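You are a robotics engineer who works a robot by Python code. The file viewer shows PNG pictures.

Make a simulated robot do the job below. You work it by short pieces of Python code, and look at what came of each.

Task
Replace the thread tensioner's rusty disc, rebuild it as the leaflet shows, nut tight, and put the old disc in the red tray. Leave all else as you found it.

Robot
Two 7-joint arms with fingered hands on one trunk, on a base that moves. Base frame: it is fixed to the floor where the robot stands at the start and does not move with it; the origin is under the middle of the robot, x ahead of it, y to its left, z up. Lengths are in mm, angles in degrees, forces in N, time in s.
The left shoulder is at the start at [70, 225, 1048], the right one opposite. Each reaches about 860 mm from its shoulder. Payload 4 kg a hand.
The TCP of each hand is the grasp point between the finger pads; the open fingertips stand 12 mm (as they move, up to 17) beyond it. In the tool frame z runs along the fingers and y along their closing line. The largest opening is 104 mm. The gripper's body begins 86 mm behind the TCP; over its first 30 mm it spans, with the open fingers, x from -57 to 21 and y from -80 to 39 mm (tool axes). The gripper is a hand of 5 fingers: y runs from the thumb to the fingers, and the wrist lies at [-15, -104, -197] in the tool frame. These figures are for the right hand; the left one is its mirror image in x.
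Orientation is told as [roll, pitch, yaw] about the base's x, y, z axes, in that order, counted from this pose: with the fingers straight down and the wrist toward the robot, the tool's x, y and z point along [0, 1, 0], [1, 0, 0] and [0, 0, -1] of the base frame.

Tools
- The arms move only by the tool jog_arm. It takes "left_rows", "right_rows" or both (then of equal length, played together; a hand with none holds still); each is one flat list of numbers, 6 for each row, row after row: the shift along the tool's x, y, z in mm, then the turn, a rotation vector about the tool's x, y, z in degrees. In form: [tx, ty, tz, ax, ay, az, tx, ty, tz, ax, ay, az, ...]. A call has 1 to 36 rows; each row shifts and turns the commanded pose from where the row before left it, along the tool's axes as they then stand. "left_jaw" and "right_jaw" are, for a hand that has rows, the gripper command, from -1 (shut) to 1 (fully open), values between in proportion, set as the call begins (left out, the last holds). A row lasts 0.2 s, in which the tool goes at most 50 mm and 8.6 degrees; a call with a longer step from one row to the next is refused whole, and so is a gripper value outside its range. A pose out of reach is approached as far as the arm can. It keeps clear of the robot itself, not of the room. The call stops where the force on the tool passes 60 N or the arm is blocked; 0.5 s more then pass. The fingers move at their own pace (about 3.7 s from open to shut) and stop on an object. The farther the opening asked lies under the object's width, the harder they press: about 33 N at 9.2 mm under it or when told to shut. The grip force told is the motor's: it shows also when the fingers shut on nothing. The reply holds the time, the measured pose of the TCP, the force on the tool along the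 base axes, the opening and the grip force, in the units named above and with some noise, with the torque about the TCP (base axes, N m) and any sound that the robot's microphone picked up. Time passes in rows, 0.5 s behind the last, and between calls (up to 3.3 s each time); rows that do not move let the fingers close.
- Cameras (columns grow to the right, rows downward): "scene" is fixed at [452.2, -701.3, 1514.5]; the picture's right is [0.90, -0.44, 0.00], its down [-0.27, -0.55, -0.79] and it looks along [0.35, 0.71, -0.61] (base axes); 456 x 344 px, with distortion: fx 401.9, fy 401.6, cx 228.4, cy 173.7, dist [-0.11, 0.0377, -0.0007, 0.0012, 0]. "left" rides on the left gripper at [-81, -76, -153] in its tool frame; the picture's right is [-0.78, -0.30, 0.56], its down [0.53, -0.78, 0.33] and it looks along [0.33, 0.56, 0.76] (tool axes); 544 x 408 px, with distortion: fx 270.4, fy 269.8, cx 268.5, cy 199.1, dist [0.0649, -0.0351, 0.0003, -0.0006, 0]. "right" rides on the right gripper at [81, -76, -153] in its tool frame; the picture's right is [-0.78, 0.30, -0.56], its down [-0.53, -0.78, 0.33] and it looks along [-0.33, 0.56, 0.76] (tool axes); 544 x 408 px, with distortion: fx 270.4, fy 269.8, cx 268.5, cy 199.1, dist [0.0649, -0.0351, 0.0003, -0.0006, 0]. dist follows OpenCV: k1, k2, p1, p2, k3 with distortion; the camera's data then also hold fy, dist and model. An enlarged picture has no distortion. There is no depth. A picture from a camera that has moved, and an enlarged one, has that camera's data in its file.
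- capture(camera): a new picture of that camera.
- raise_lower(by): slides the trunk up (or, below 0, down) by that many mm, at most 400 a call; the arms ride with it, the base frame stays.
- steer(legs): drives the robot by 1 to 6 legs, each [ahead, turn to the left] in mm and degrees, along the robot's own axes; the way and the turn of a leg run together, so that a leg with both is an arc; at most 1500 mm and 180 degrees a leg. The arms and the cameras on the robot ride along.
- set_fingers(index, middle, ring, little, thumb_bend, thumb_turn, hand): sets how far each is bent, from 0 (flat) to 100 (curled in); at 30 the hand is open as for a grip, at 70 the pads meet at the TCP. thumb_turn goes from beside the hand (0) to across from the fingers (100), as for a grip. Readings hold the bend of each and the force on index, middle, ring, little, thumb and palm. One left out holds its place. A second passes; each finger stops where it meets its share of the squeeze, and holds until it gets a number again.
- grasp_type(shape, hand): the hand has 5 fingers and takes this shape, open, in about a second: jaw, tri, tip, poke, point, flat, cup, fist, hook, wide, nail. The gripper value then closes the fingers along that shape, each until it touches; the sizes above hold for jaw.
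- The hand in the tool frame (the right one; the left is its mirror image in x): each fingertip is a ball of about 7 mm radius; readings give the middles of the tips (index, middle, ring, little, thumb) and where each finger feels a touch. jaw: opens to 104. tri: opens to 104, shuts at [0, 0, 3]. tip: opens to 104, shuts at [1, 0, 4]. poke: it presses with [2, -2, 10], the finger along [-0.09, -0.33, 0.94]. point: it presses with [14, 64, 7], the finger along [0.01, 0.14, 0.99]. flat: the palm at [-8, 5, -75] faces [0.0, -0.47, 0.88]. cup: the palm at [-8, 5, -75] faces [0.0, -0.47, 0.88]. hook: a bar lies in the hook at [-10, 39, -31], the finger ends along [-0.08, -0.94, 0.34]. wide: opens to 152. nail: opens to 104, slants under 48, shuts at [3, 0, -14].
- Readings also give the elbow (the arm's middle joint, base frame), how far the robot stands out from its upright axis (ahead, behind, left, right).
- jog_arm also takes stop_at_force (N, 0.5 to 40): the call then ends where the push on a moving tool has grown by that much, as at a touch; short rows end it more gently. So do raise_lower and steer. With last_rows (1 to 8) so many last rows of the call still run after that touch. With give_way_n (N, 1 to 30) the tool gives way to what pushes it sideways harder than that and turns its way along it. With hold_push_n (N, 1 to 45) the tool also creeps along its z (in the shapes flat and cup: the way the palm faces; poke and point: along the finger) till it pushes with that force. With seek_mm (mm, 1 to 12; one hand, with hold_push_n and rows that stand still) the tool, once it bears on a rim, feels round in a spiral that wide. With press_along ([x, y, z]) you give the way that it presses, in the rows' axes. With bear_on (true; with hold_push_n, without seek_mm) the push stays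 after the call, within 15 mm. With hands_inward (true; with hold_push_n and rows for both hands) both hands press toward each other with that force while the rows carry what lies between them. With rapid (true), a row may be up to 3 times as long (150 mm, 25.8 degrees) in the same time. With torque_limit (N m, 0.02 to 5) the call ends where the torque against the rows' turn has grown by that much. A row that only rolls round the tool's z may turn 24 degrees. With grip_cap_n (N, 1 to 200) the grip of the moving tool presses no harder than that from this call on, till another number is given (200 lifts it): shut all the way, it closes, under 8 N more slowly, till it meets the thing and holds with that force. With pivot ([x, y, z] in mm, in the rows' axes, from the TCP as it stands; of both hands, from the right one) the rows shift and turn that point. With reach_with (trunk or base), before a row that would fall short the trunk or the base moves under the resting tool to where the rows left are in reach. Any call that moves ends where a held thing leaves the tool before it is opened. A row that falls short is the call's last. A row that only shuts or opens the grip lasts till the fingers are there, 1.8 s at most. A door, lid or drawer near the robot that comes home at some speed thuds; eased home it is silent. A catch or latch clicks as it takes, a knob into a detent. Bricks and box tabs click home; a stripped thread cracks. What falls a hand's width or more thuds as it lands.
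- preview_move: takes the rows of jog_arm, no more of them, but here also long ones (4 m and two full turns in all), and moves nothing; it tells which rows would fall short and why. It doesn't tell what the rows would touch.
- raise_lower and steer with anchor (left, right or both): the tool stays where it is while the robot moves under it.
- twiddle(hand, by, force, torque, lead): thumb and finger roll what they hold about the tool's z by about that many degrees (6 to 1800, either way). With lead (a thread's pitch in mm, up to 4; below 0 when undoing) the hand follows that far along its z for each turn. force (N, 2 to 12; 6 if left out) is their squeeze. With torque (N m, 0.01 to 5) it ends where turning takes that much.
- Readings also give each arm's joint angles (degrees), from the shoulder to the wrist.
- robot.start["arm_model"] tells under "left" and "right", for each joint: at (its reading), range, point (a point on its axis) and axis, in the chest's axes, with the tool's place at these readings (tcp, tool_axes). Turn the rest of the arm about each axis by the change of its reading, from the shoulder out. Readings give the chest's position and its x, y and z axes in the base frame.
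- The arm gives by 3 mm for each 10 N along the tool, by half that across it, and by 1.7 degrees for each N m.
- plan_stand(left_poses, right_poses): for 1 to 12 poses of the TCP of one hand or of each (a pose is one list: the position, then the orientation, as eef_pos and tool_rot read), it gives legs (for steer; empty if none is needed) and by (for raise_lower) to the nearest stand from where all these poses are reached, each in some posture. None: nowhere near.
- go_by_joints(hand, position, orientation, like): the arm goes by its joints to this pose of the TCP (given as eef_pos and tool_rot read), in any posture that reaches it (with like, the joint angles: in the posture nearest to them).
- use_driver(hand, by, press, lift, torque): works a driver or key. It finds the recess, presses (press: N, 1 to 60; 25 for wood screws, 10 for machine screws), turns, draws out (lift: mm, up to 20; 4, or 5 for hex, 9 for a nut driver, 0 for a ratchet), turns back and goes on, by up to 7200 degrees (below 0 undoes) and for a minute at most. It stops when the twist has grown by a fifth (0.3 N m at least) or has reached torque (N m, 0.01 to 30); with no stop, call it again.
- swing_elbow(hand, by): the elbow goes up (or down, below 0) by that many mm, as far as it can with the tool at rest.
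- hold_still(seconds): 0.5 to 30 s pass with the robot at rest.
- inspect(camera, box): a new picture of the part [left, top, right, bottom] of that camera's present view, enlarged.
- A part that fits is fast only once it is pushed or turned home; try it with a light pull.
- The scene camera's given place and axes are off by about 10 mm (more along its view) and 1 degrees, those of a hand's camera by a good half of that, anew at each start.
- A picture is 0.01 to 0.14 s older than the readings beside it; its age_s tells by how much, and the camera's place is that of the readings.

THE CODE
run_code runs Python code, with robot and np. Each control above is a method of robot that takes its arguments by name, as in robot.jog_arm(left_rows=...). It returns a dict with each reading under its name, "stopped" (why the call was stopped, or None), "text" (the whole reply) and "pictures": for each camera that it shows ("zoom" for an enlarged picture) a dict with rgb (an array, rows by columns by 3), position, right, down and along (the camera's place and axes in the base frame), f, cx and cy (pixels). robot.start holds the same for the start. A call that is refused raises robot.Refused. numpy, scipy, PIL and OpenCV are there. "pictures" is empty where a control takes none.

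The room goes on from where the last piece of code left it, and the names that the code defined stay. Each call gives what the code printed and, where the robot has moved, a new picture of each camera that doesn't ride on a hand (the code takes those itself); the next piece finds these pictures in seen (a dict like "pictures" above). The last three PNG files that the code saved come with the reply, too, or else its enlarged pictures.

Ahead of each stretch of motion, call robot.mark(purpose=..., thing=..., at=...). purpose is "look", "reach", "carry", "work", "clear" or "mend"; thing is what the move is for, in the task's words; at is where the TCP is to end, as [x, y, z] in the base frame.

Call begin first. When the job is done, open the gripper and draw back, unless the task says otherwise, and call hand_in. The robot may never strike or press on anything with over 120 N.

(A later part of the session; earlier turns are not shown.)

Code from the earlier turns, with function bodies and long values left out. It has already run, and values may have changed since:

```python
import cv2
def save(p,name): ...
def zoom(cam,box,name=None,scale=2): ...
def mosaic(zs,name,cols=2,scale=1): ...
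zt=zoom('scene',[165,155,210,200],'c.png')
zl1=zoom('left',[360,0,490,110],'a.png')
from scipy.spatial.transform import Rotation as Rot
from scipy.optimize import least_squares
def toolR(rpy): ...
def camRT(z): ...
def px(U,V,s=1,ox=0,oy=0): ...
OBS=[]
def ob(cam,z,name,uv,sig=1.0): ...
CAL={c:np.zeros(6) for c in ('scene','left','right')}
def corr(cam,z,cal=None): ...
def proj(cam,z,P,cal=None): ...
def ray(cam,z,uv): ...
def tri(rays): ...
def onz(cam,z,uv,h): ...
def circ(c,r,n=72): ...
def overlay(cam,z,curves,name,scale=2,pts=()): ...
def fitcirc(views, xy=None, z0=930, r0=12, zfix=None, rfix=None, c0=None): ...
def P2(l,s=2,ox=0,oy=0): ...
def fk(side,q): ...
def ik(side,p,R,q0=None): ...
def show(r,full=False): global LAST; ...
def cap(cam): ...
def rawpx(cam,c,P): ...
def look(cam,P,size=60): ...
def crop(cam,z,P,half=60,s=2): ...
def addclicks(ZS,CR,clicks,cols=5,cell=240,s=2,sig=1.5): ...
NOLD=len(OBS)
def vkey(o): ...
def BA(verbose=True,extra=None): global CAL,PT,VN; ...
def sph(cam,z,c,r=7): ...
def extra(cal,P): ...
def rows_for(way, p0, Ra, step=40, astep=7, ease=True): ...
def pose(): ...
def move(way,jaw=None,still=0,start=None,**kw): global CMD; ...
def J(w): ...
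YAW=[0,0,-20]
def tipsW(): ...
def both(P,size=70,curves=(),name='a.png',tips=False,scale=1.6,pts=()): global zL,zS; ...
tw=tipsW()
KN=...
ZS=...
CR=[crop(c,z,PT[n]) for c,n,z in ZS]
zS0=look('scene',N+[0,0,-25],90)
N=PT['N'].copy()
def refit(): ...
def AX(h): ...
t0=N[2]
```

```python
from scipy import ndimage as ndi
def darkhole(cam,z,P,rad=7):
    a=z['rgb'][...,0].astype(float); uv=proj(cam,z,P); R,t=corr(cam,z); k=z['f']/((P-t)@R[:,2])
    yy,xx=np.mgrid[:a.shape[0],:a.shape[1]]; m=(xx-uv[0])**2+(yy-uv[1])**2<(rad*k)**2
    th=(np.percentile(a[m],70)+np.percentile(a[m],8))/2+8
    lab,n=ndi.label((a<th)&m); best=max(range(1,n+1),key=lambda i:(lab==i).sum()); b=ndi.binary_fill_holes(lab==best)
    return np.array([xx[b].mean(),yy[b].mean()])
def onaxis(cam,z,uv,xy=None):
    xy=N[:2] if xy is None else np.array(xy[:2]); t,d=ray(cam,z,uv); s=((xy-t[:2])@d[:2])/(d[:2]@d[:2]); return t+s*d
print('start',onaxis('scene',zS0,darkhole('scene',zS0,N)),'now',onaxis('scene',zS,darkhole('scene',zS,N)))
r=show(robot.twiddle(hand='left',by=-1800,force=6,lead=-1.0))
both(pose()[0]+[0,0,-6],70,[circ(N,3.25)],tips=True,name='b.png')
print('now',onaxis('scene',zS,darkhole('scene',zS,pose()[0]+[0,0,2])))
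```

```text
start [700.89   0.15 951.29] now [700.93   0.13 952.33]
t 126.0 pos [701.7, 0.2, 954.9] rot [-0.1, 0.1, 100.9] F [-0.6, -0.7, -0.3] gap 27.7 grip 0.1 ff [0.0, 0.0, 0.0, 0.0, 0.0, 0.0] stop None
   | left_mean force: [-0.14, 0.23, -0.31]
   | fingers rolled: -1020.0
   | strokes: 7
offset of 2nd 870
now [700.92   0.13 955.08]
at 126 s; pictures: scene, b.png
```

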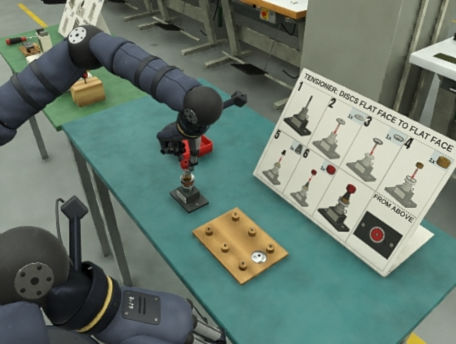

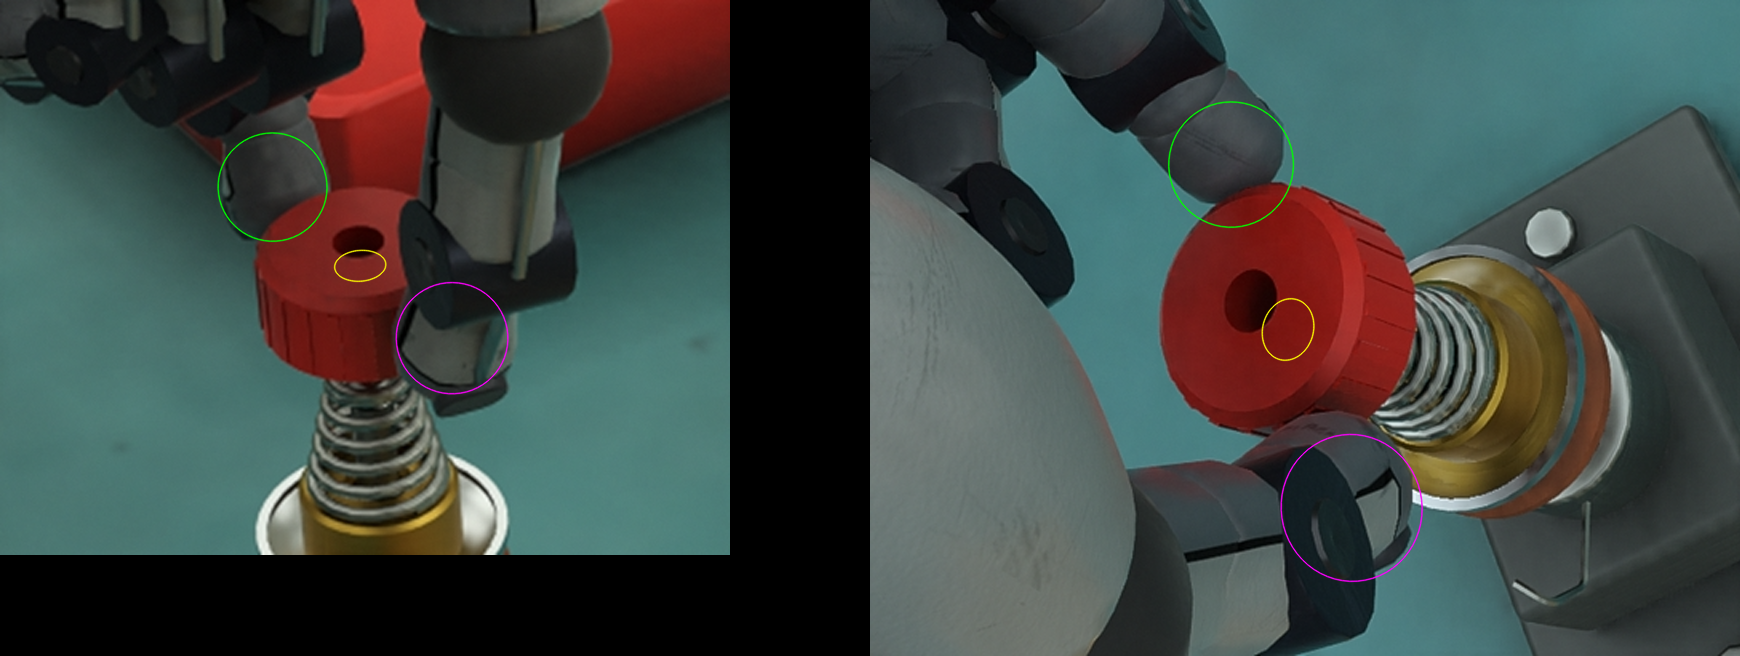

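```python
print(LAST['text'])
PT['N2']=AX(955.08)
ob('scene',zS,'N2',darkhole('scene',zS,PT['N2'])); ob('left',zL,'N2',darkhole('left',zL,PT['N2']))
ZS=[('left',n,look('left',PT[n],50)) for n in ('RL','RR','A1','B1')]
ZS=[a for a in ZS if a[2] is not None]; print([a[1] for a in ZS])
CR=[crop(c,z,PT[n]) for c,n,z in ZS]; mosaic(CR,'b.png',cols=5)
save(cap('left'),'c.png')
```

```text
time_s: 126.0
left_eef_pos: [701.7, 0.2, 954.9]
left_tool_rot: [-0.1, 0.1, 100.9]
left_contact_force: [-0.6, -0.7, -0.3]
left_mean force: [-0.14, 0.23, -0.31]
left_moment: [-0.01, 0.01, -0.04]
left_finger_gap: 27.7
left_gripper_force: 0.1
left_shape: tip
left_bend: [58.0, 96.0, 98.0, 100.0, 59.0, 100.0]
left_finger forces: [0.0, 0.0, 0.0, 0.0, 0.0, 0.0]
left_fingertips: [[0.8, 20.9, 3.4], [9.2, -3.5, -51.9], [25.2, -6.7, -60.3], [36.5, -7.1, -67.5], [0.2, -20.2, 3.1]]
left_joint angles: [120.7, 20.9, -121.8, 76.6, 113.2, -115.3, 164.3]
left_elbow: [558.9, 165.2, 1198.9]
right_eef_pos: [495.9, -452.3, 1040.6]
right_tool_rot: [0.0, 0.1, -20.3]
right_contact_force: [0.6, 0.2, 0.5]
right_mean force: [-0.14, 0.02, -0.16]
right_moment: [0.03, 0.0, 0.01]
right_finger_gap: 103.7
right_gripper_force: 0.0
right_shape: jaw
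right_bend: [30.0, 30.0, 30.0, 30.0, 30.0, 97.0]
right_finger forces: [0.1, 0.1, 0.0, 0.0, 0.0, 0.0]
right_fingertips: [[5.9, 59.2, 2.8], [-11.1, 58.5, 3.2], [-28.7, 58.8, -0.4], [-42.6, 57.5, -19.2], [-0.3, -59.6, 1.7]]
right_joint angles: [74.9, 48.4, -30.0, 113.6, 64.8, -115.3, 41.9]
right_elbow: [238.1, -560.0, 1004.7]
trunk travel left (down, up): [-542.0, 398.0]
robot x, y, heading: [120.5, -23.6, -20.4]
stands out: [638.0, 270.0, 408.0, 547.0]
chest position: [121.7, -21.3, 1046.1]
chest axes: [[0.9382, -0.3461, -0.0002], [0.3461, 0.9382, 0.0001], [0.0001, -0.0001, 1.0]]
fingers rolled: -1020.0
strokes: 7
['RL', 'RR']
at 126 s; pictures: b.png, c.png
```

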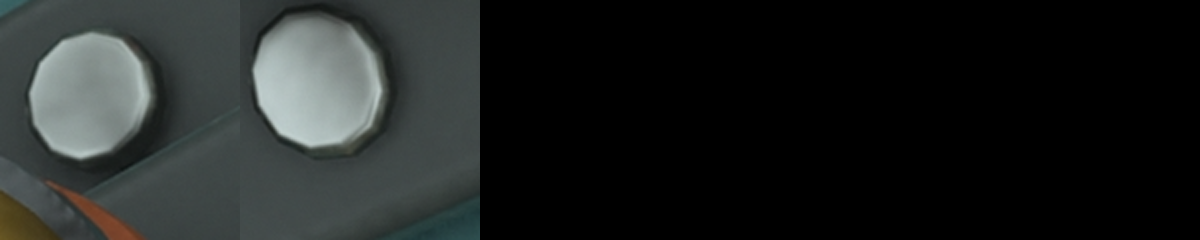

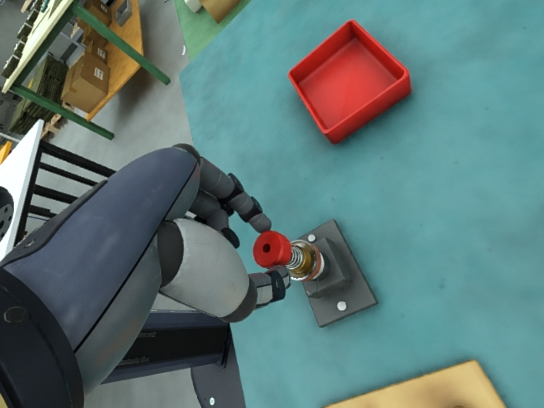

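```python
addclicks(ZS,CR,[(91,95),(317,79)])
import inspect as _i
def BA(verbose=True,extra=None):
    global CAL,PT,VN
    names=sorted({o[2] for o in OBS}); cams=['scene','left','right']
    keys=sorted({vkey(o) for o in OBS if o[0]!='scene'})
    P0=[PT[n] if n in PT else tri([ray(o[0],o[1],o[3]) for o in OBS if o[2]==n]) for n in names]
    k0=18+3*len(names)
    x0=np.r_[np.concatenate([CAL[c] for c in cams]),np.ravel(P0),np.zeros(6*len(keys)+3)]
    RT=[camRT(o[1]) for o in OBS]; ki=[keys.index(vkey(o)) if o[0]!='scene' else -1 for o in OBS]
    def un(x): return {c:x[6*i:6*i+6] for i,c in enumerate(cams)},{n:x[18+3*i:21+3*i] for i,n in enumerate(names)}
    def f(x):
        cal,P=un(x); r=[]; b=x[-3:]; V=x[k0:-3].reshape(-1,6)
        CRm={c:Rot.from_rotvec(np.radians(cal[c][3:])).as_matrix() for c in cams}
        for i,o in enumerate(OBS):
            p=P[o[2]]; R,t=RT[i]
            if ki[i]>=0:
                if i<NOLD: p=p+np.array([b[0]-np.radians(b[2])*p[1],b[1]+np.radians(b[2])*p[0],0])
                v=V[ki[i]]; p=p+v[:3]+np.cross(np.radians(v[3:]),p-t-R[:,2]*186)
            q=(p-t-R@cal[o[0]][:3])@(R@CRm[o[0]])
            r.append((o[1]['f']*q[:2]/q[2]+[o[1]['cx'],o[1]['cy']]-o[3])/o[4])
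        r+=[cal['scene']/np.array([6,6,12,.6,.6,.6]),cal['left']/np.array([3.5,3.5,7,.4,.4,.4]),cal['right']/np.array([3.5,3.5,7,.4,.4,.4]),V/np.array([.5,.5,.5,.12,.12,.12]),b/np.array([1,1,.1])]
        zz=np.array([P[n][2] for n in('A1','A2','A3','B1','B2','B3')]); r.append((zz-zz.mean())/.1)
        r.append([(np.linalg.norm(P[a]-P[b_])-d)/.15 for a,b_,d in(('A1','A3',120),('B1','B3',120),('A1','B1',75))])
        r.append((P['N'][:2]-P['N2'][:2])/.05); r.append(((P['RL']+P['RR'])[:2]/2-P['N'][:2])/.2); r.append([(P['RL'][2]-P['RR'][2])/.1])
        if extra: r+=extra(cal,P)
        return np.concatenate([np.ravel(a) for a in r])
    s=least_squares(f,x0); CAL,PT=un(s.x); VN=dict(zip(keys,s.x[k0:-3].reshape(-1,6)))
    sd=np.sqrt(np.diag(np.linalg.inv(s.jac.T@s.jac)))
    if verbose:
        print('cost',s.cost,'dof',len(s.fun)-len(x0),'base',s.x[-3:])
        for i,c in enumerate(cams): print(c,CAL[c],sd[6*i:6*i+6])
        for i,n in enumerate(names): print(n,PT[n],sd[18+3*i:21+3*i])
        for k in VN: print(k[0],np.array(k[1:]),VN[k])
        for i,o in enumerate(OBS):
            e=s.fun[2*i:2*i+2]
            if np.linalg.norm(e)>2: print('res',i,o[0],o[2],e)
KN=[k[:4]+(1.0,) for k in KN]
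BA(extra=extra); N=PT['N'].copy()
ctray=cap('left'); ztrayL=zoom('left',[270,10,430,150])
r=show(robot.twiddle(hand='left',by=-1800,force=6,lead=-1.0))
both(pose()[0]+[0,0,-6],70,[circ(N,3.25)],tips=True,name='b.png')
print('now',onaxis('scene',zS,darkhole('scene',zS,pose()[0]+[0,0,2])))
```

```text
cost 24.78199703130636 dof 115 base [ 0.4  -0.05 -0.  ]
scene [ 4.26 -1.3   4.49 -1.03  0.23  0.23] [2.77 2.39 1.25 0.15 0.17 0.12]
left [-1.45 -0.7  -2.79  0.    0.3  -0.46] [0.57 0.62 0.82 0.13 0.12 0.14]
right [ 1.87  4.82 13.54 -0.27  0.37  0.05] [1.66 1.66 1.33 0.23 0.2  0.18]
A1 [ 768.09 -118.74  866.57] [0.55 0.49 0.7 ]
A2 [ 778.95 -177.69  866.58] [0.68 0.52 0.7 ]
A3 [ 789.88 -236.68  866.55] [0.82 0.54 0.71]
B1 [ 694.38 -132.4   866.57] [0.56 0.43 0.69]
B2 [ 705.27 -191.4   866.57] [0.69 0.45 0.7 ]
B3 [ 716.23 -250.38  866.53] [0.82 0.47 0.7 ]
D [ 759.75 -241.51  852.55] [0.82 0.51 0.74]
N [700.1    0.84 951.16] [0.34 0.36 0.61]
N2 [700.1    0.84 955.1 ] [0.34 0.37 0.61]
RL [693.36  36.49 849.39] [0.39 0.41 0.71]
RR [706.63 -34.69 849.39] [0.41 0.4  0.71]
left [ 369.  145. 1242.] [ 0.02  0.   -0.    0.02  0.06 -0.03]
left [ 517.  -14. 1241.] [-0.19 -0.63  0.02 -0.08 -0.03 -0.  ]
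left [ 599.  -46. 1124.] [ 0.03  0.11 -0.08  0.05 -0.   -0.01]
left [ 794.  -59. 1107.] [-0.54  0.82  0.33  0.    0.05 -0.03]
right [ 425. -192. 1194.] [ 0.08 -0.02  0.03  0.   -0.    0.01]
right [ 453. -347. 1193.] [-0.01  0.13  0.03  0.02  0.    0.01]
t 140.7 pos [699.3, 1.2, 960.7] rot [-0.2, 0.3, 101.4] F [0.3, 0.8, -0.3] gap 21.3 grip 6.3 ff [5.9, 0.0, 0.0, 0.1, 5.9, 0.0] stop it has come off its thread and is still held
   | left_touch: [[0.0, 11.4, 4.2], -, -, -, [0.2, -14.3, 3.2]]
   | fingers rolled: -180.0
   | strokes: 2
offset of 2nd 870
now [702.34   0.05 961.6 ]
at 141 s; pictures: scene, b.png
```

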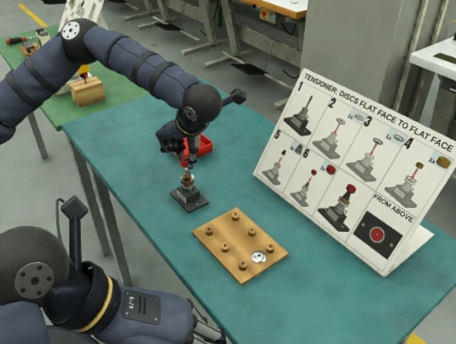

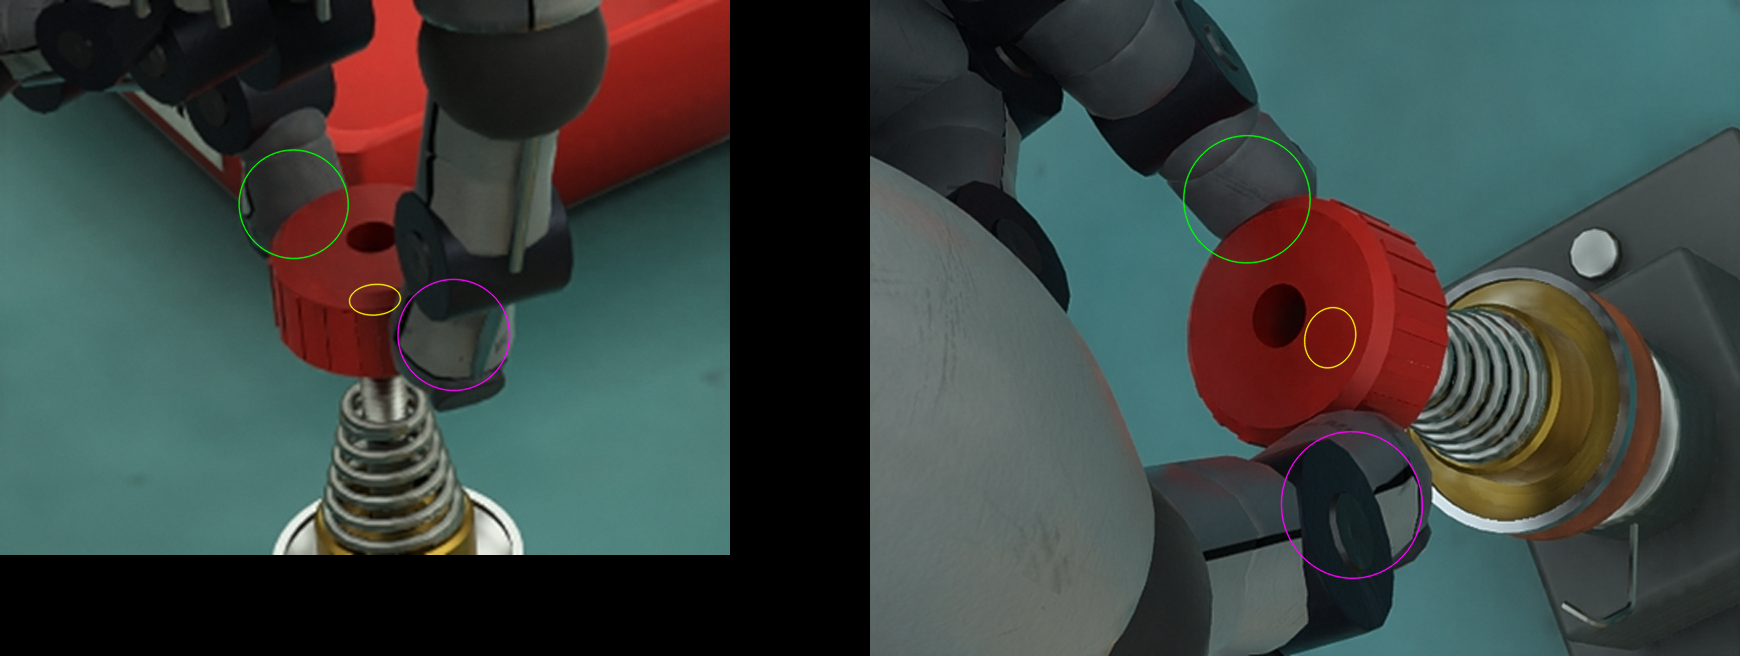

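```python
def intool(P): 
    p,R=pose(); return R.T@(np.array(P)-p)
h=tri([ray('scene',zS,px(372,237,1.6)),ray('left',zL,darkhole('left',zL,AX(961.5)))]); print(h,intool(h))
off=intool(h)
B2=PT['B2']; Ry=toolR(YAW); tgt=np.r_[B2[:2],885]-Ry@off
robot.mark(purpose='carry',thing='nut',at=[float(tgt[0]),float(tgt[1]),872])
p=pose()[0]
r=move([([p[0],p[1],977],[0,0,101.4],8),([p[0]+2,-70,975],[0,0,53],20),([tgt[0],tgt[1]+15,912],[0,0,-13],20),([tgt[0],tgt[1],896],YAW,12),(tgt,YAW,7)],still=2)
def nut_pos(guess):
    return tri([ray('scene',zS,darkhole('scene',zS,guess)),ray('left',zL,darkhole('left',zL,guess))])
g=pose()[0]+pose()[1]@off
both(B2+[0,0,8],70,[circ(B2,1.25),circ(g,3.25),circ(g-[0,0,12.3],13)],name='a.png')
h=nut_pos(g); print(h,intool(h),h-B2)
```

```text
[700.37   1.05 961.1 ] [-1.02 -0.36 -0.39]
t 145.9 pos [705.5, -190.9, 883.0] rot [0.0, 0.2, -20.2] F [0.1, 0.7, 0.4] gap 18.0 grip 33.3 ff [29.8, 0.0, 0.0, 0.0, 29.9, 0.0] stop None
   | left_mean force: [0.12, -0.08, -0.29]
   | left_touch: [[-0.7, 13.0, 3.7], -, -, -, [-0.1, -13.1, 1.9]]
   | left joints allow a turn about the tool's z of: [140.0, -110.0]
   err [-0.46 -0.33 -1.61] tips [0.4, 16.1, 3.4] [-0.5, -16.3, 2.8] chest 1045.8
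offset of 2nd 870
[ 704.65 -192.35  885.44] [-1.66 -0.31 -2.44] [-0.63 -0.96 18.87]
at 146 s; pictures: scene, a.png
```

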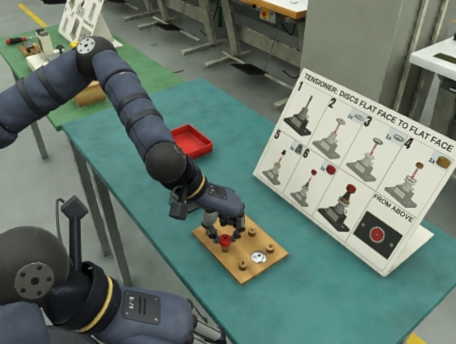

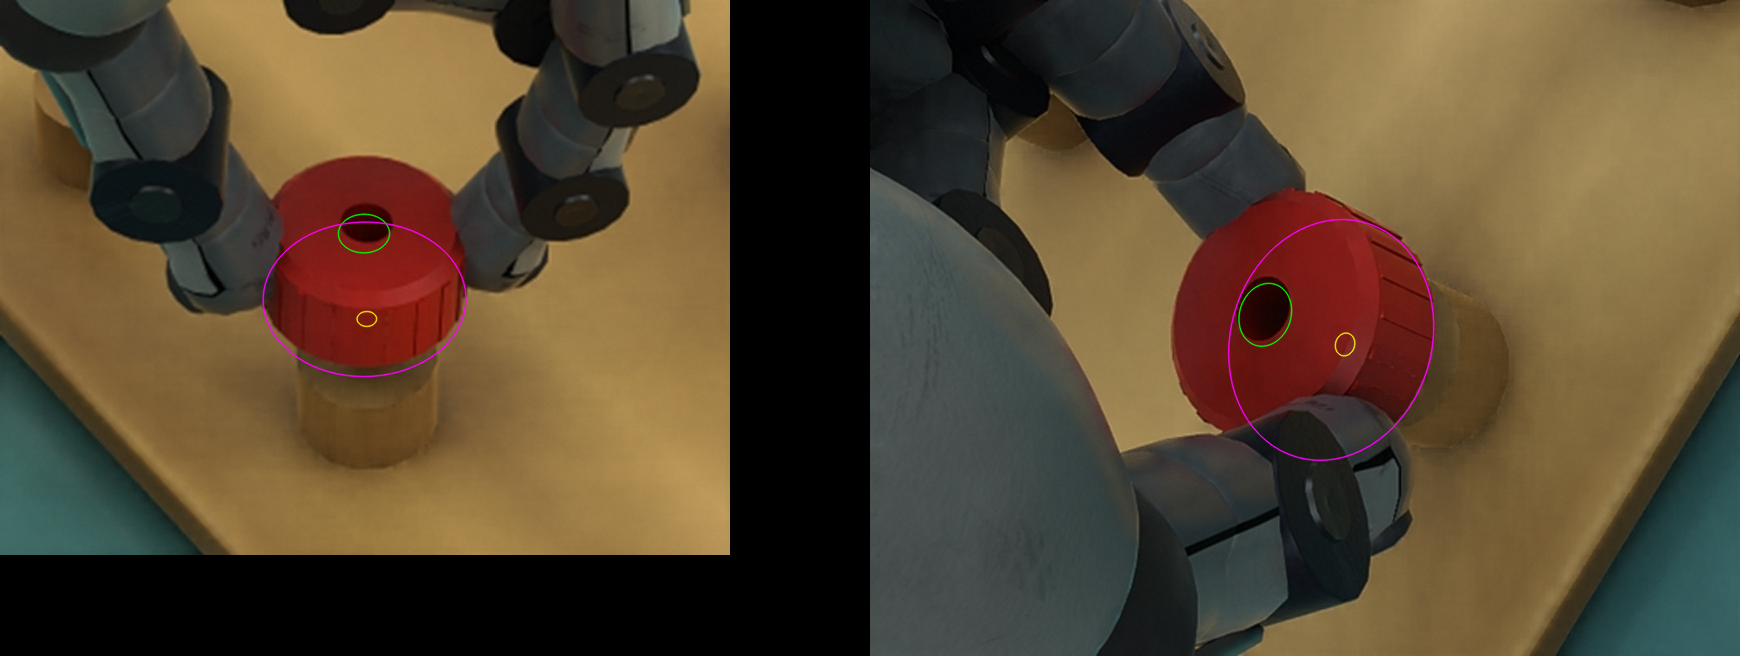

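```python
def tipdetect(z,P,rad=1.25):
    # match a bright ellipse of known shape
    a=z['rgb'][...,2].astype(np.float32); uv=proj('left',z,P); R,t=corr('left',z); k=z['f']/((P-t)@R[:,2])
    def mask(r):
        c=proj('left',z,circ(P,r))-uv; n=int(rad*k*2.2)+3; S=4
        m=np.zeros(((2*n+1)*S,)*2,np.uint8); cv2.fillPoly(m,[np.round(((c+n+.5)*S-.5)*16).astype(np.int32)],255,cv2.LINE_8,4)
        return cv2.resize(m,(2*n+1,)*2,interpolation=cv2.INTER_AREA).astype(np.float32)/255
    w=.35 if rad<2 else .7
    inn=mask(rad)-mask(rad-w); out=mask(rad+w)-mask(rad); K=inn/inn.sum()-out/out.sum()
    s=cv2.filter2D(a,-1,K); yy,xx=np.mgrid[:a.shape[0],:a.shape[1]]; s2=np.where((xx-uv[0])**2+(yy-uv[1])**2<(4*k)**2,s,-1e9)
    y,x=np.unravel_index(s2.argmax(),s.shape); y=min(max(y,1),a.shape[0]-2); x=min(max(x,1),a.shape[1]-2)
    dx=.5*(s[y,x-1]-s[y,x+1])/(s[y,x-1]-2*s[y,x]+s[y,x+1]); dy=.5*(s[y-1,x]-s[y+1,x])/(s[y-1,x]-2*s[y,x]+s[y+1,x])
    return np.array([x+dx,y+dy]),s[y,x]
def applyfix(z,v,c):
    Q=Rot.from_rotvec(np.radians(v[3:])).as_matrix(); z=dict(z)
    z['position']=c+Q@(np.array(z['position'])-c)+v[:3]
    for k in('right','down','along'): z[k]=Q@np.array(z[k])
    return z
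def fixpose(names,minscore=18,name='c.png'):
    global FIX,TRUE
    L=[];T=[]
    for n in names:
        z=look('left',PT[n],60)
        if z is None: continue
        try: uv,sc=tipdetect(z,PT[n],3.9 if n[0]=='R' else 1.25)
        except Exception as e: continue
        cr=crop('left',z,PT[n],45); q=(uv-cr['o']+.5)*2-.5; cv2.drawMarker(cr['rgb'],(int(round(q[0])),int(round(q[1]))),(255,0,0),cv2.MARKER_CROSS,10,1); T.append(cr)
        if sc>minscore: L.append((n,z,uv,sc))
    c,Rm=pose()
    def f(v): return np.concatenate([(proj('left',applyfix(z,v,c),PT[n])-uv)/(1.8 if n[0]=='R' else .8) for n,z,uv,sc in L]+[v/np.array([.55,.55,.55,.12,.12,.12])])
    s=least_squares(f,np.zeros(6),loss='soft_l1',f_scale=2); FIX=s.x
    TRUE=(c+FIX[:3],Rot.from_rotvec(np.radians(FIX[3:])).as_matrix()@Rm)
    print('fix',FIX,'sd',np.sqrt(np.diag(np.linalg.inv(s.jac.T@s.jac)))[:3],[(n,int(sc),round(float(np.linalg.norm(s.fun[2*i:2*i+2])),1)) for i,(n,z,uv,sc) in enumerate(L)],'true',TRUE[0])
    if name and T: mosaic(T,name,cols=len(T))
def both(P,size=70,curves=(),name='a.png',tips=False,scale=1.6,pts=(),fix=None):
    global zS,zL
    zS=look('scene',P,size); zL=look('left',P,size)
    if fix: fixpose(fix); zL=applyfix(zL,FIX,pose()[0])
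    draw(curves,name,tips,scale,pts)
def draw(curves=(),name='a.png',tips=False,scale=1.6,pts=()):
    mosaic([overlay(cam,z,list(curves)+([sph(cam,z,t) for t in tipsW()] if tips else []),None,scale,pts) for cam,z in(('scene',zS),('left',zL))],name)
both(B2+[0,0,8],70,fix=['A2','A3','B3','A1'])
h=nut_pos(g); print(h,h-B2,'tool',TRUE[1].T@(h-TRUE[0]))
draw([circ(B2-[0,0,7],9.5),circ(h,3.25),circ(h-[0,0,12.3],13),circ(h-[0,0,1.3],13)])
```

```text
fix [ 0.44  1.43 -0.07  0.01  0.03 -0.01] sd [0.3  0.12 0.38] [('A3', 67, 0.4), ('B3', 105, 0.8)] true [ 705.94 -189.47  882.93]
[ 705.69 -190.65  883.76] [ 0.41  0.75 17.19] tool [-1.2   0.17 -0.83]
at 146 s; pictures: c.png, a.png
```

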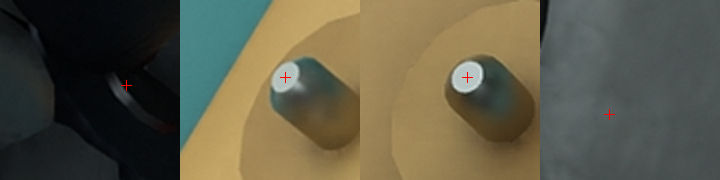

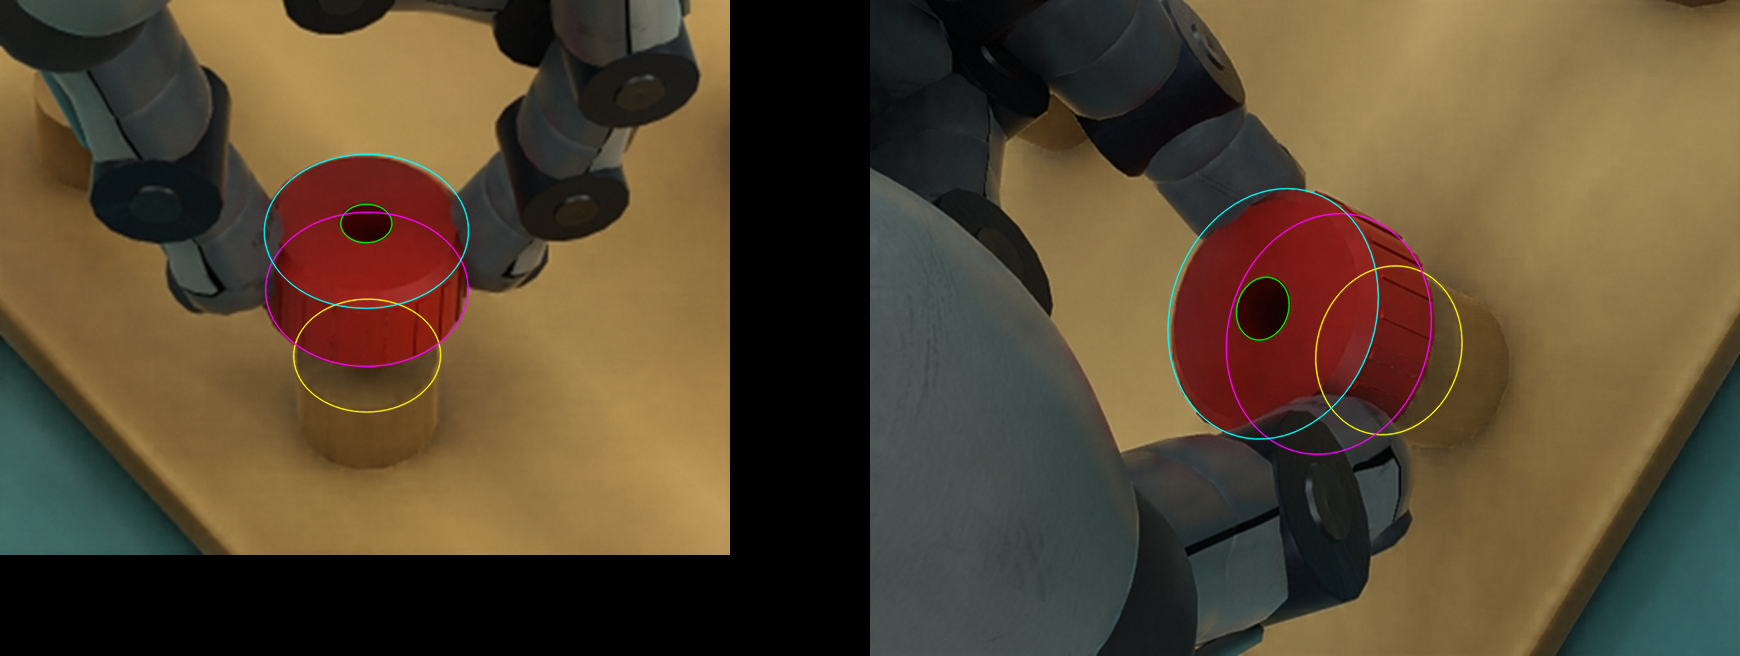

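```python
def rel(ds,jaw=None,still=0,rpy=None,**kw):
    # ds: list of (world offset from the present pose, step)
    R=toolR(rpy or YAW); p=TRUE[0]
    return move([(p+np.array(d[0],float),R,d[1]) for d in ds],jaw=jaw,still=still,start=(p,R),**kw)
robot.mark(purpose='carry',thing='nut',at=[705.5,-190.2,871])
e=(B2-h)[:2]
r=rel([([e[0],e[1],-3],3),([e[0],e[1],-13],2)],stop_at_force=3,grip_cap_n=10)
both(B2+[0,0,3],70,fix=['A3','B3'])
h=nut_pos(TRUE[0]+TRUE[1]@off); print(h,h-B2,'tool',TRUE[1].T@(h-TRUE[0]))
draw([circ(B2-[0,0,7],9.5),circ(h,3.25),circ(h-[0,0,12.3],13),circ(h-[0,0,1.3],13)])
```

```text
t 147.7 pos [705.7, -191.7, 875.9] rot [0.0, 0.1, -20.2] F [2.0, -0.2, 1.9] gap 19.4 grip 10.3 ff [10.9, 0.0, 0.0, 0.1, 9.9, 0.1] stop stopped in row 6 (left hand): the force on the tool changed by as much as was asked; the commanded pose now lies on the row's line, as far along as the tool got
   | left_touch: [[0.2, 11.5, 4.2], -, -, -, [-1.6, -13.0, 3.0]]
   | left joints allow a turn about the tool's z of: [140.0, -110.0]
   | stopped in row 6 (left hand): the force on the tool changed by as much as was asked; the commanded pose now lies on the row's line, as far along as the tool got
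   err [ 0.17 -1.48  5.97] tips [0.4, 16.1, 3.4] [-2.3, -18.8, 3.4] chest 1046.0
fix [ 0.77  0.24  0.69 -0.02 -0.04  0.03] sd [0.34 0.11 0.43] [('A3', 51, 0.2), ('B3', 108, 0.2)] true [ 706.47 -191.46  876.59]
[ 704.11 -191.43  876.68] [-1.16 -0.03 10.11] tool [-0.78 -2.23 -0.09]
at 148 s; pictures: scene, c.png, a.png
```

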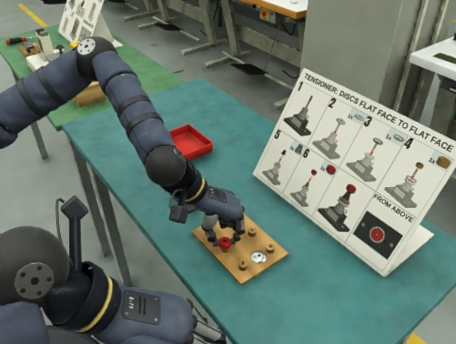

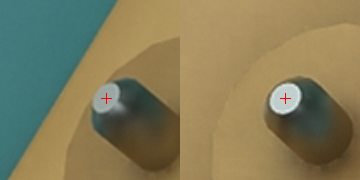

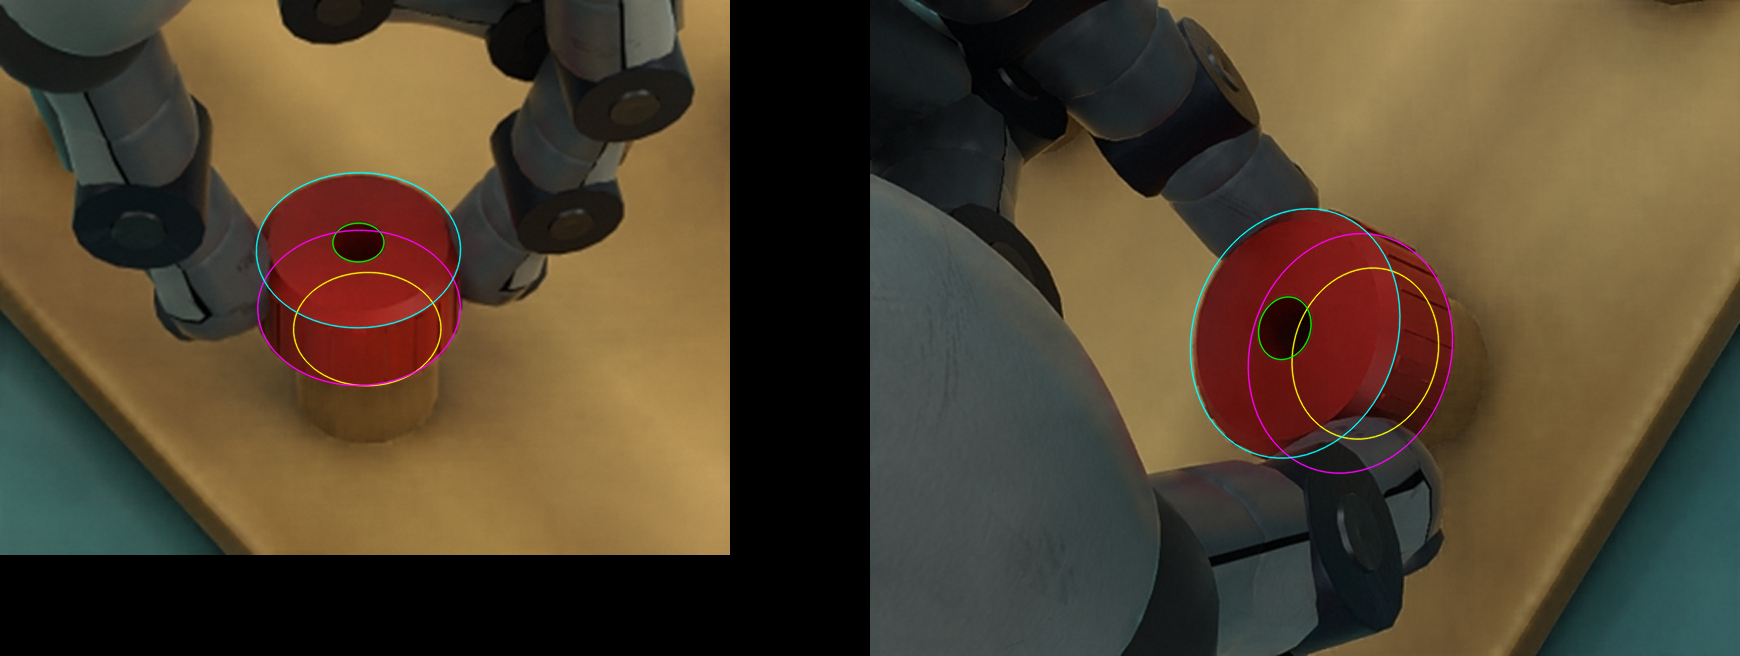

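```python
r=rel([([1.4,-.2,-.5],2),([1.4,-.2,-6.5],1.5)],stop_at_force=3)
both(B2+[0,0,3],70,fix=['A3','B3'])
h=nut_pos(TRUE[0]+TRUE[1]@off); print(h,h-B2,'tool',TRUE[1].T@(h-TRUE[0]))
draw([circ(B2-[0,0,7],9.5),circ(h,3.25),circ(h-[0,0,12.3],13),circ(h-[0,0,1.3],13)])
zT=look('scene',AX(925),70); overlay('scene',zT,[circ(AX(948),3),circ(AX(938),6),circ(AX(915),10.2)],'b.png',3)
```

```text
t 149.0 pos [705.7, -191.5, 875.2] rot [0.0, 0.1, -20.2] F [0.1, 0.5, 1.5] gap 20.1 grip 10.1 ff [10.5, 0.0, 0.0, 0.0, 10.2, 0.0] stop stopped in row 4 (left hand): the force on the tool changed by as much as was asked; the commanded pose now lies on the row's line, as far along as the tool got
   | left_touch: [[0.4, 12.2, 4.0], -, -, -, [0.4, -13.8, 2.9]]
   | left joints allow a turn about the tool's z of: [140.0, -110.0]
   | stopped in row 4 (left hand): the force on the tool changed by as much as was asked; the commanded pose now lies on the row's line, as far along as the tool got
   err [-2.17  0.16  5.11] tips [0.4, 16.1, 3.4] [0.5, -19.0, 2.9] chest 1045.9
fix [ 0.14  0.49  0.09 -0.   -0.    0.03] sd [0.3  0.11 0.37] [('A3', 56, 0.2), ('B3', 98, 0.1)] true [ 705.84 -191.01  875.29]
[ 704.66 -191.11  876.36] [-0.61  0.29  9.79] tool [-0.5  -1.07 -1.07]
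at 149 s; pictures: scene, c.png, a.png, b.png
```

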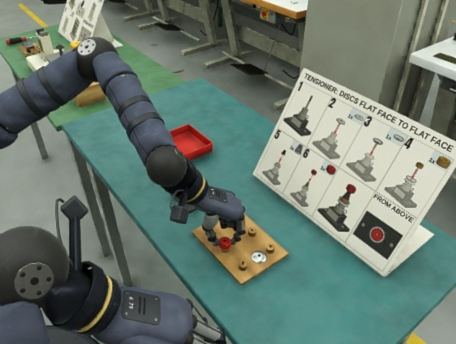

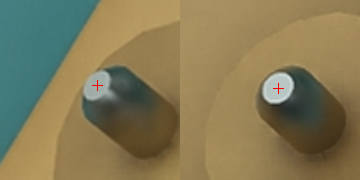

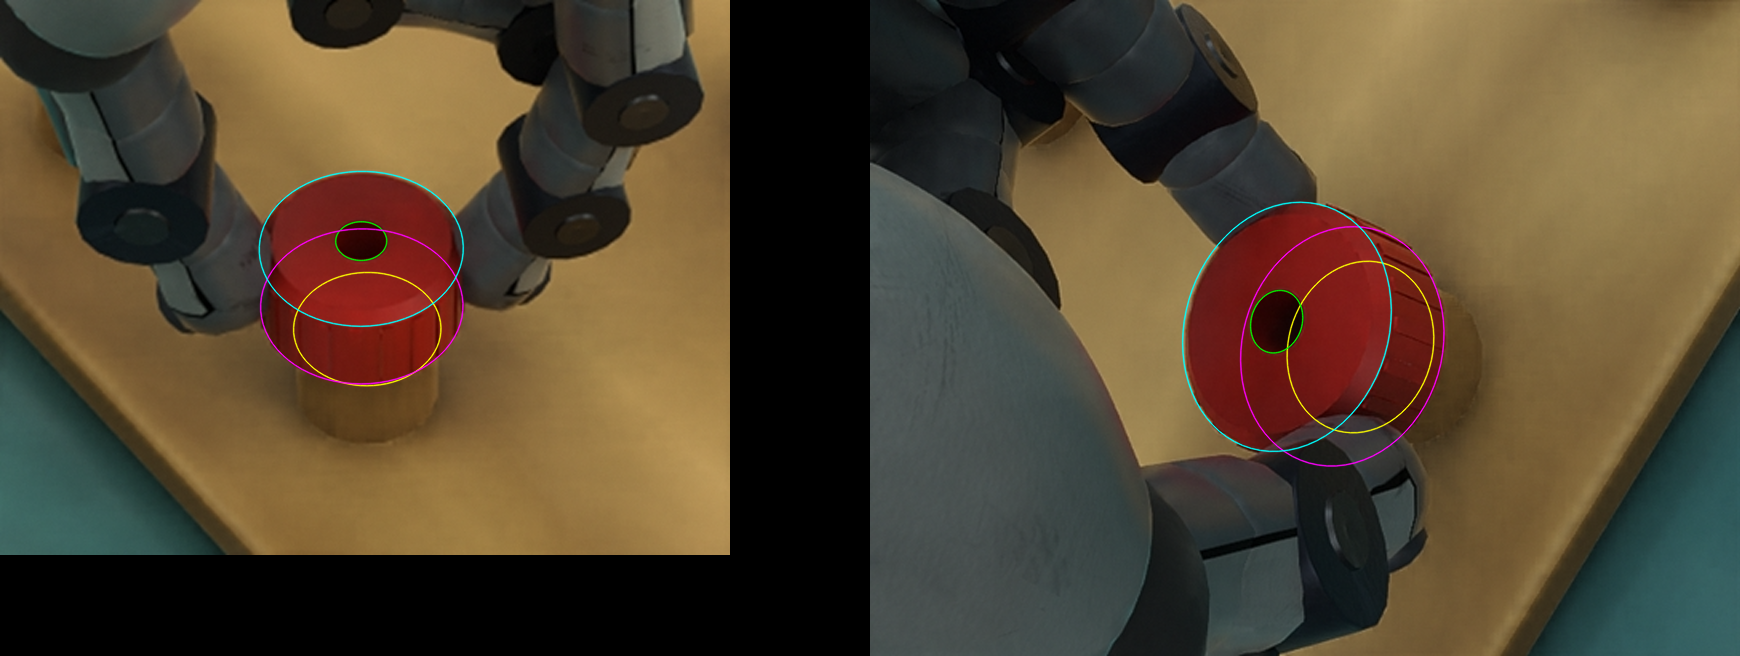

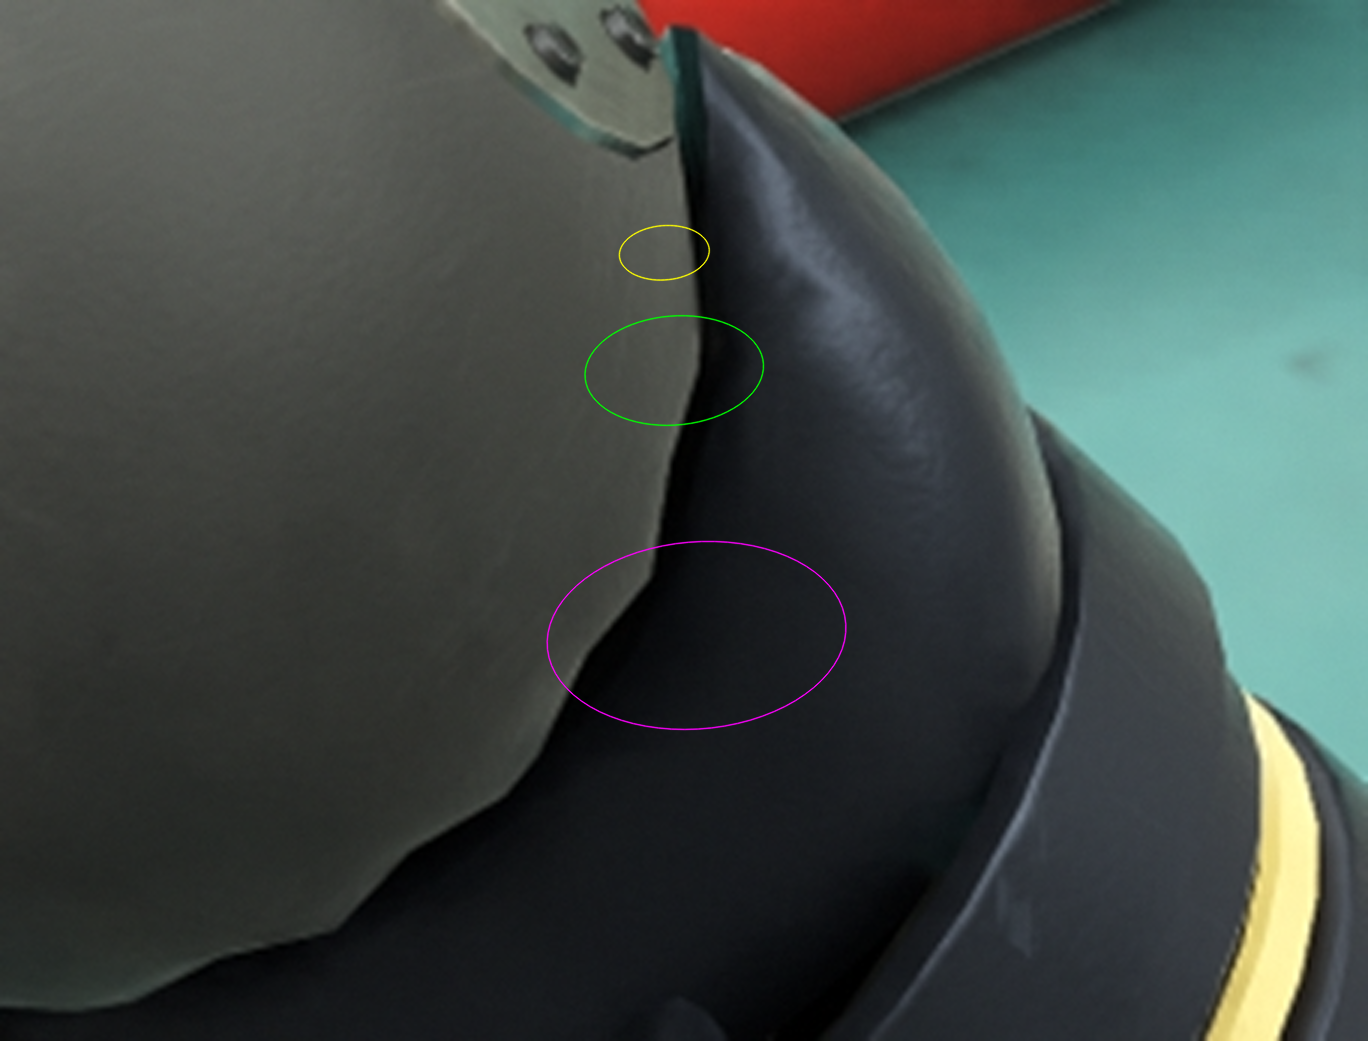

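```python
NUTPEG=h.copy()
def grip(w,n=2,**kw):
    r=show(robot.jog_arm(left_rows=[0.]*6*n,left_jaw=float(J(w)),**kw)); print('   tips',r['left_fingertips'][0],r['left_fingertips'][4],r['left_fingertips'][1]); return r
robot.mark(purpose='clear',thing='nut',at=[705.8,-191,900])
r=grip(36,1)
robot.mark(purpose='reach',thing='spring',at=AX(927.5).tolist())
p=TRUE[0]
r=move([([p[0],p[1],900],YAW,13),([p[0]-2,-140,950],YAW,30),([N[0],-30,966],YAW,32),(AX(958),YAW,18),(AX(927.5),YAW,10)],start=(p,toolR(YAW)),still=1)
both(AX(930),80,fix=['A1','B1','RR','RL','A2'])
draw([circ(AX(945),3),circ(AX(934.8),5.7),circ(AX(914.8),10.2)],pts=[TRUE[0]])
print(TRUE[0]-AX(927.5),LAST['left_fingertips'])
zz=look('scene',B2+[0,0,5],60); print(onz('scene',zz,darkhole('scene',zz,NUTPEG),876.3)-B2); overlay('scene',zz,[],'b.png',1.5);
```

```text
t 150.5 pos [706.6, -191.5, 873.7] rot [0.0, 0.2, -20.2] F [-0.9, -0.8, 0.0] gap 34.7 grip 0.0 ff [0.1, 0.0, 0.1, 0.0, 0.1, 0.0] stop None
   | left_mean force: [-0.01, -0.23, 0.63]
   | left joints allow a turn about the tool's z of: [140.0, -110.0]
   tips [0.6, 24.6, 3.3] [-0.1, -25.4, 3.1] [9.3, -3.5, -48.1]
t 154.0 pos [700.5, 0.2, 928.2] rot [0.0, 0.2, -20.2] F [0.0, -0.1, 0.2] gap 34.7 grip 0.1 ff [0.1, 0.0, 0.1, 0.0, 0.0, 0.0] stop None
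   | left joints allow a turn about the tool's z of: [200.0, -140.0]
   err [ 0.4  -0.64  0.7 ] tips [0.6, 24.6, 3.3] [-0.1, -25.4, 3.1] chest 1045.7
fix [-0.16  1.1  -0.06  0.04  0.02  0.09] sd [0.2  0.18 0.28] [('A1', 103, 0.0), ('B1', 128, 0.3), ('RR', 105, 0.4), ('RL', 94, 1.0), ('A2', 103, 0.1)] true [700.34   1.3  928.14]
[0.25 0.46 0.64] [[0.6, 24.6, 3.3], [8.8, -3.9, -47.9], [25.1, -7.2, -55.2], [36.6, -7.6, -61.8], [-0.1, -25.4, 3.1]]
[-0.54  0.27  9.73]
at 154 s; pictures: scene, c.png, a.png, b.png
```

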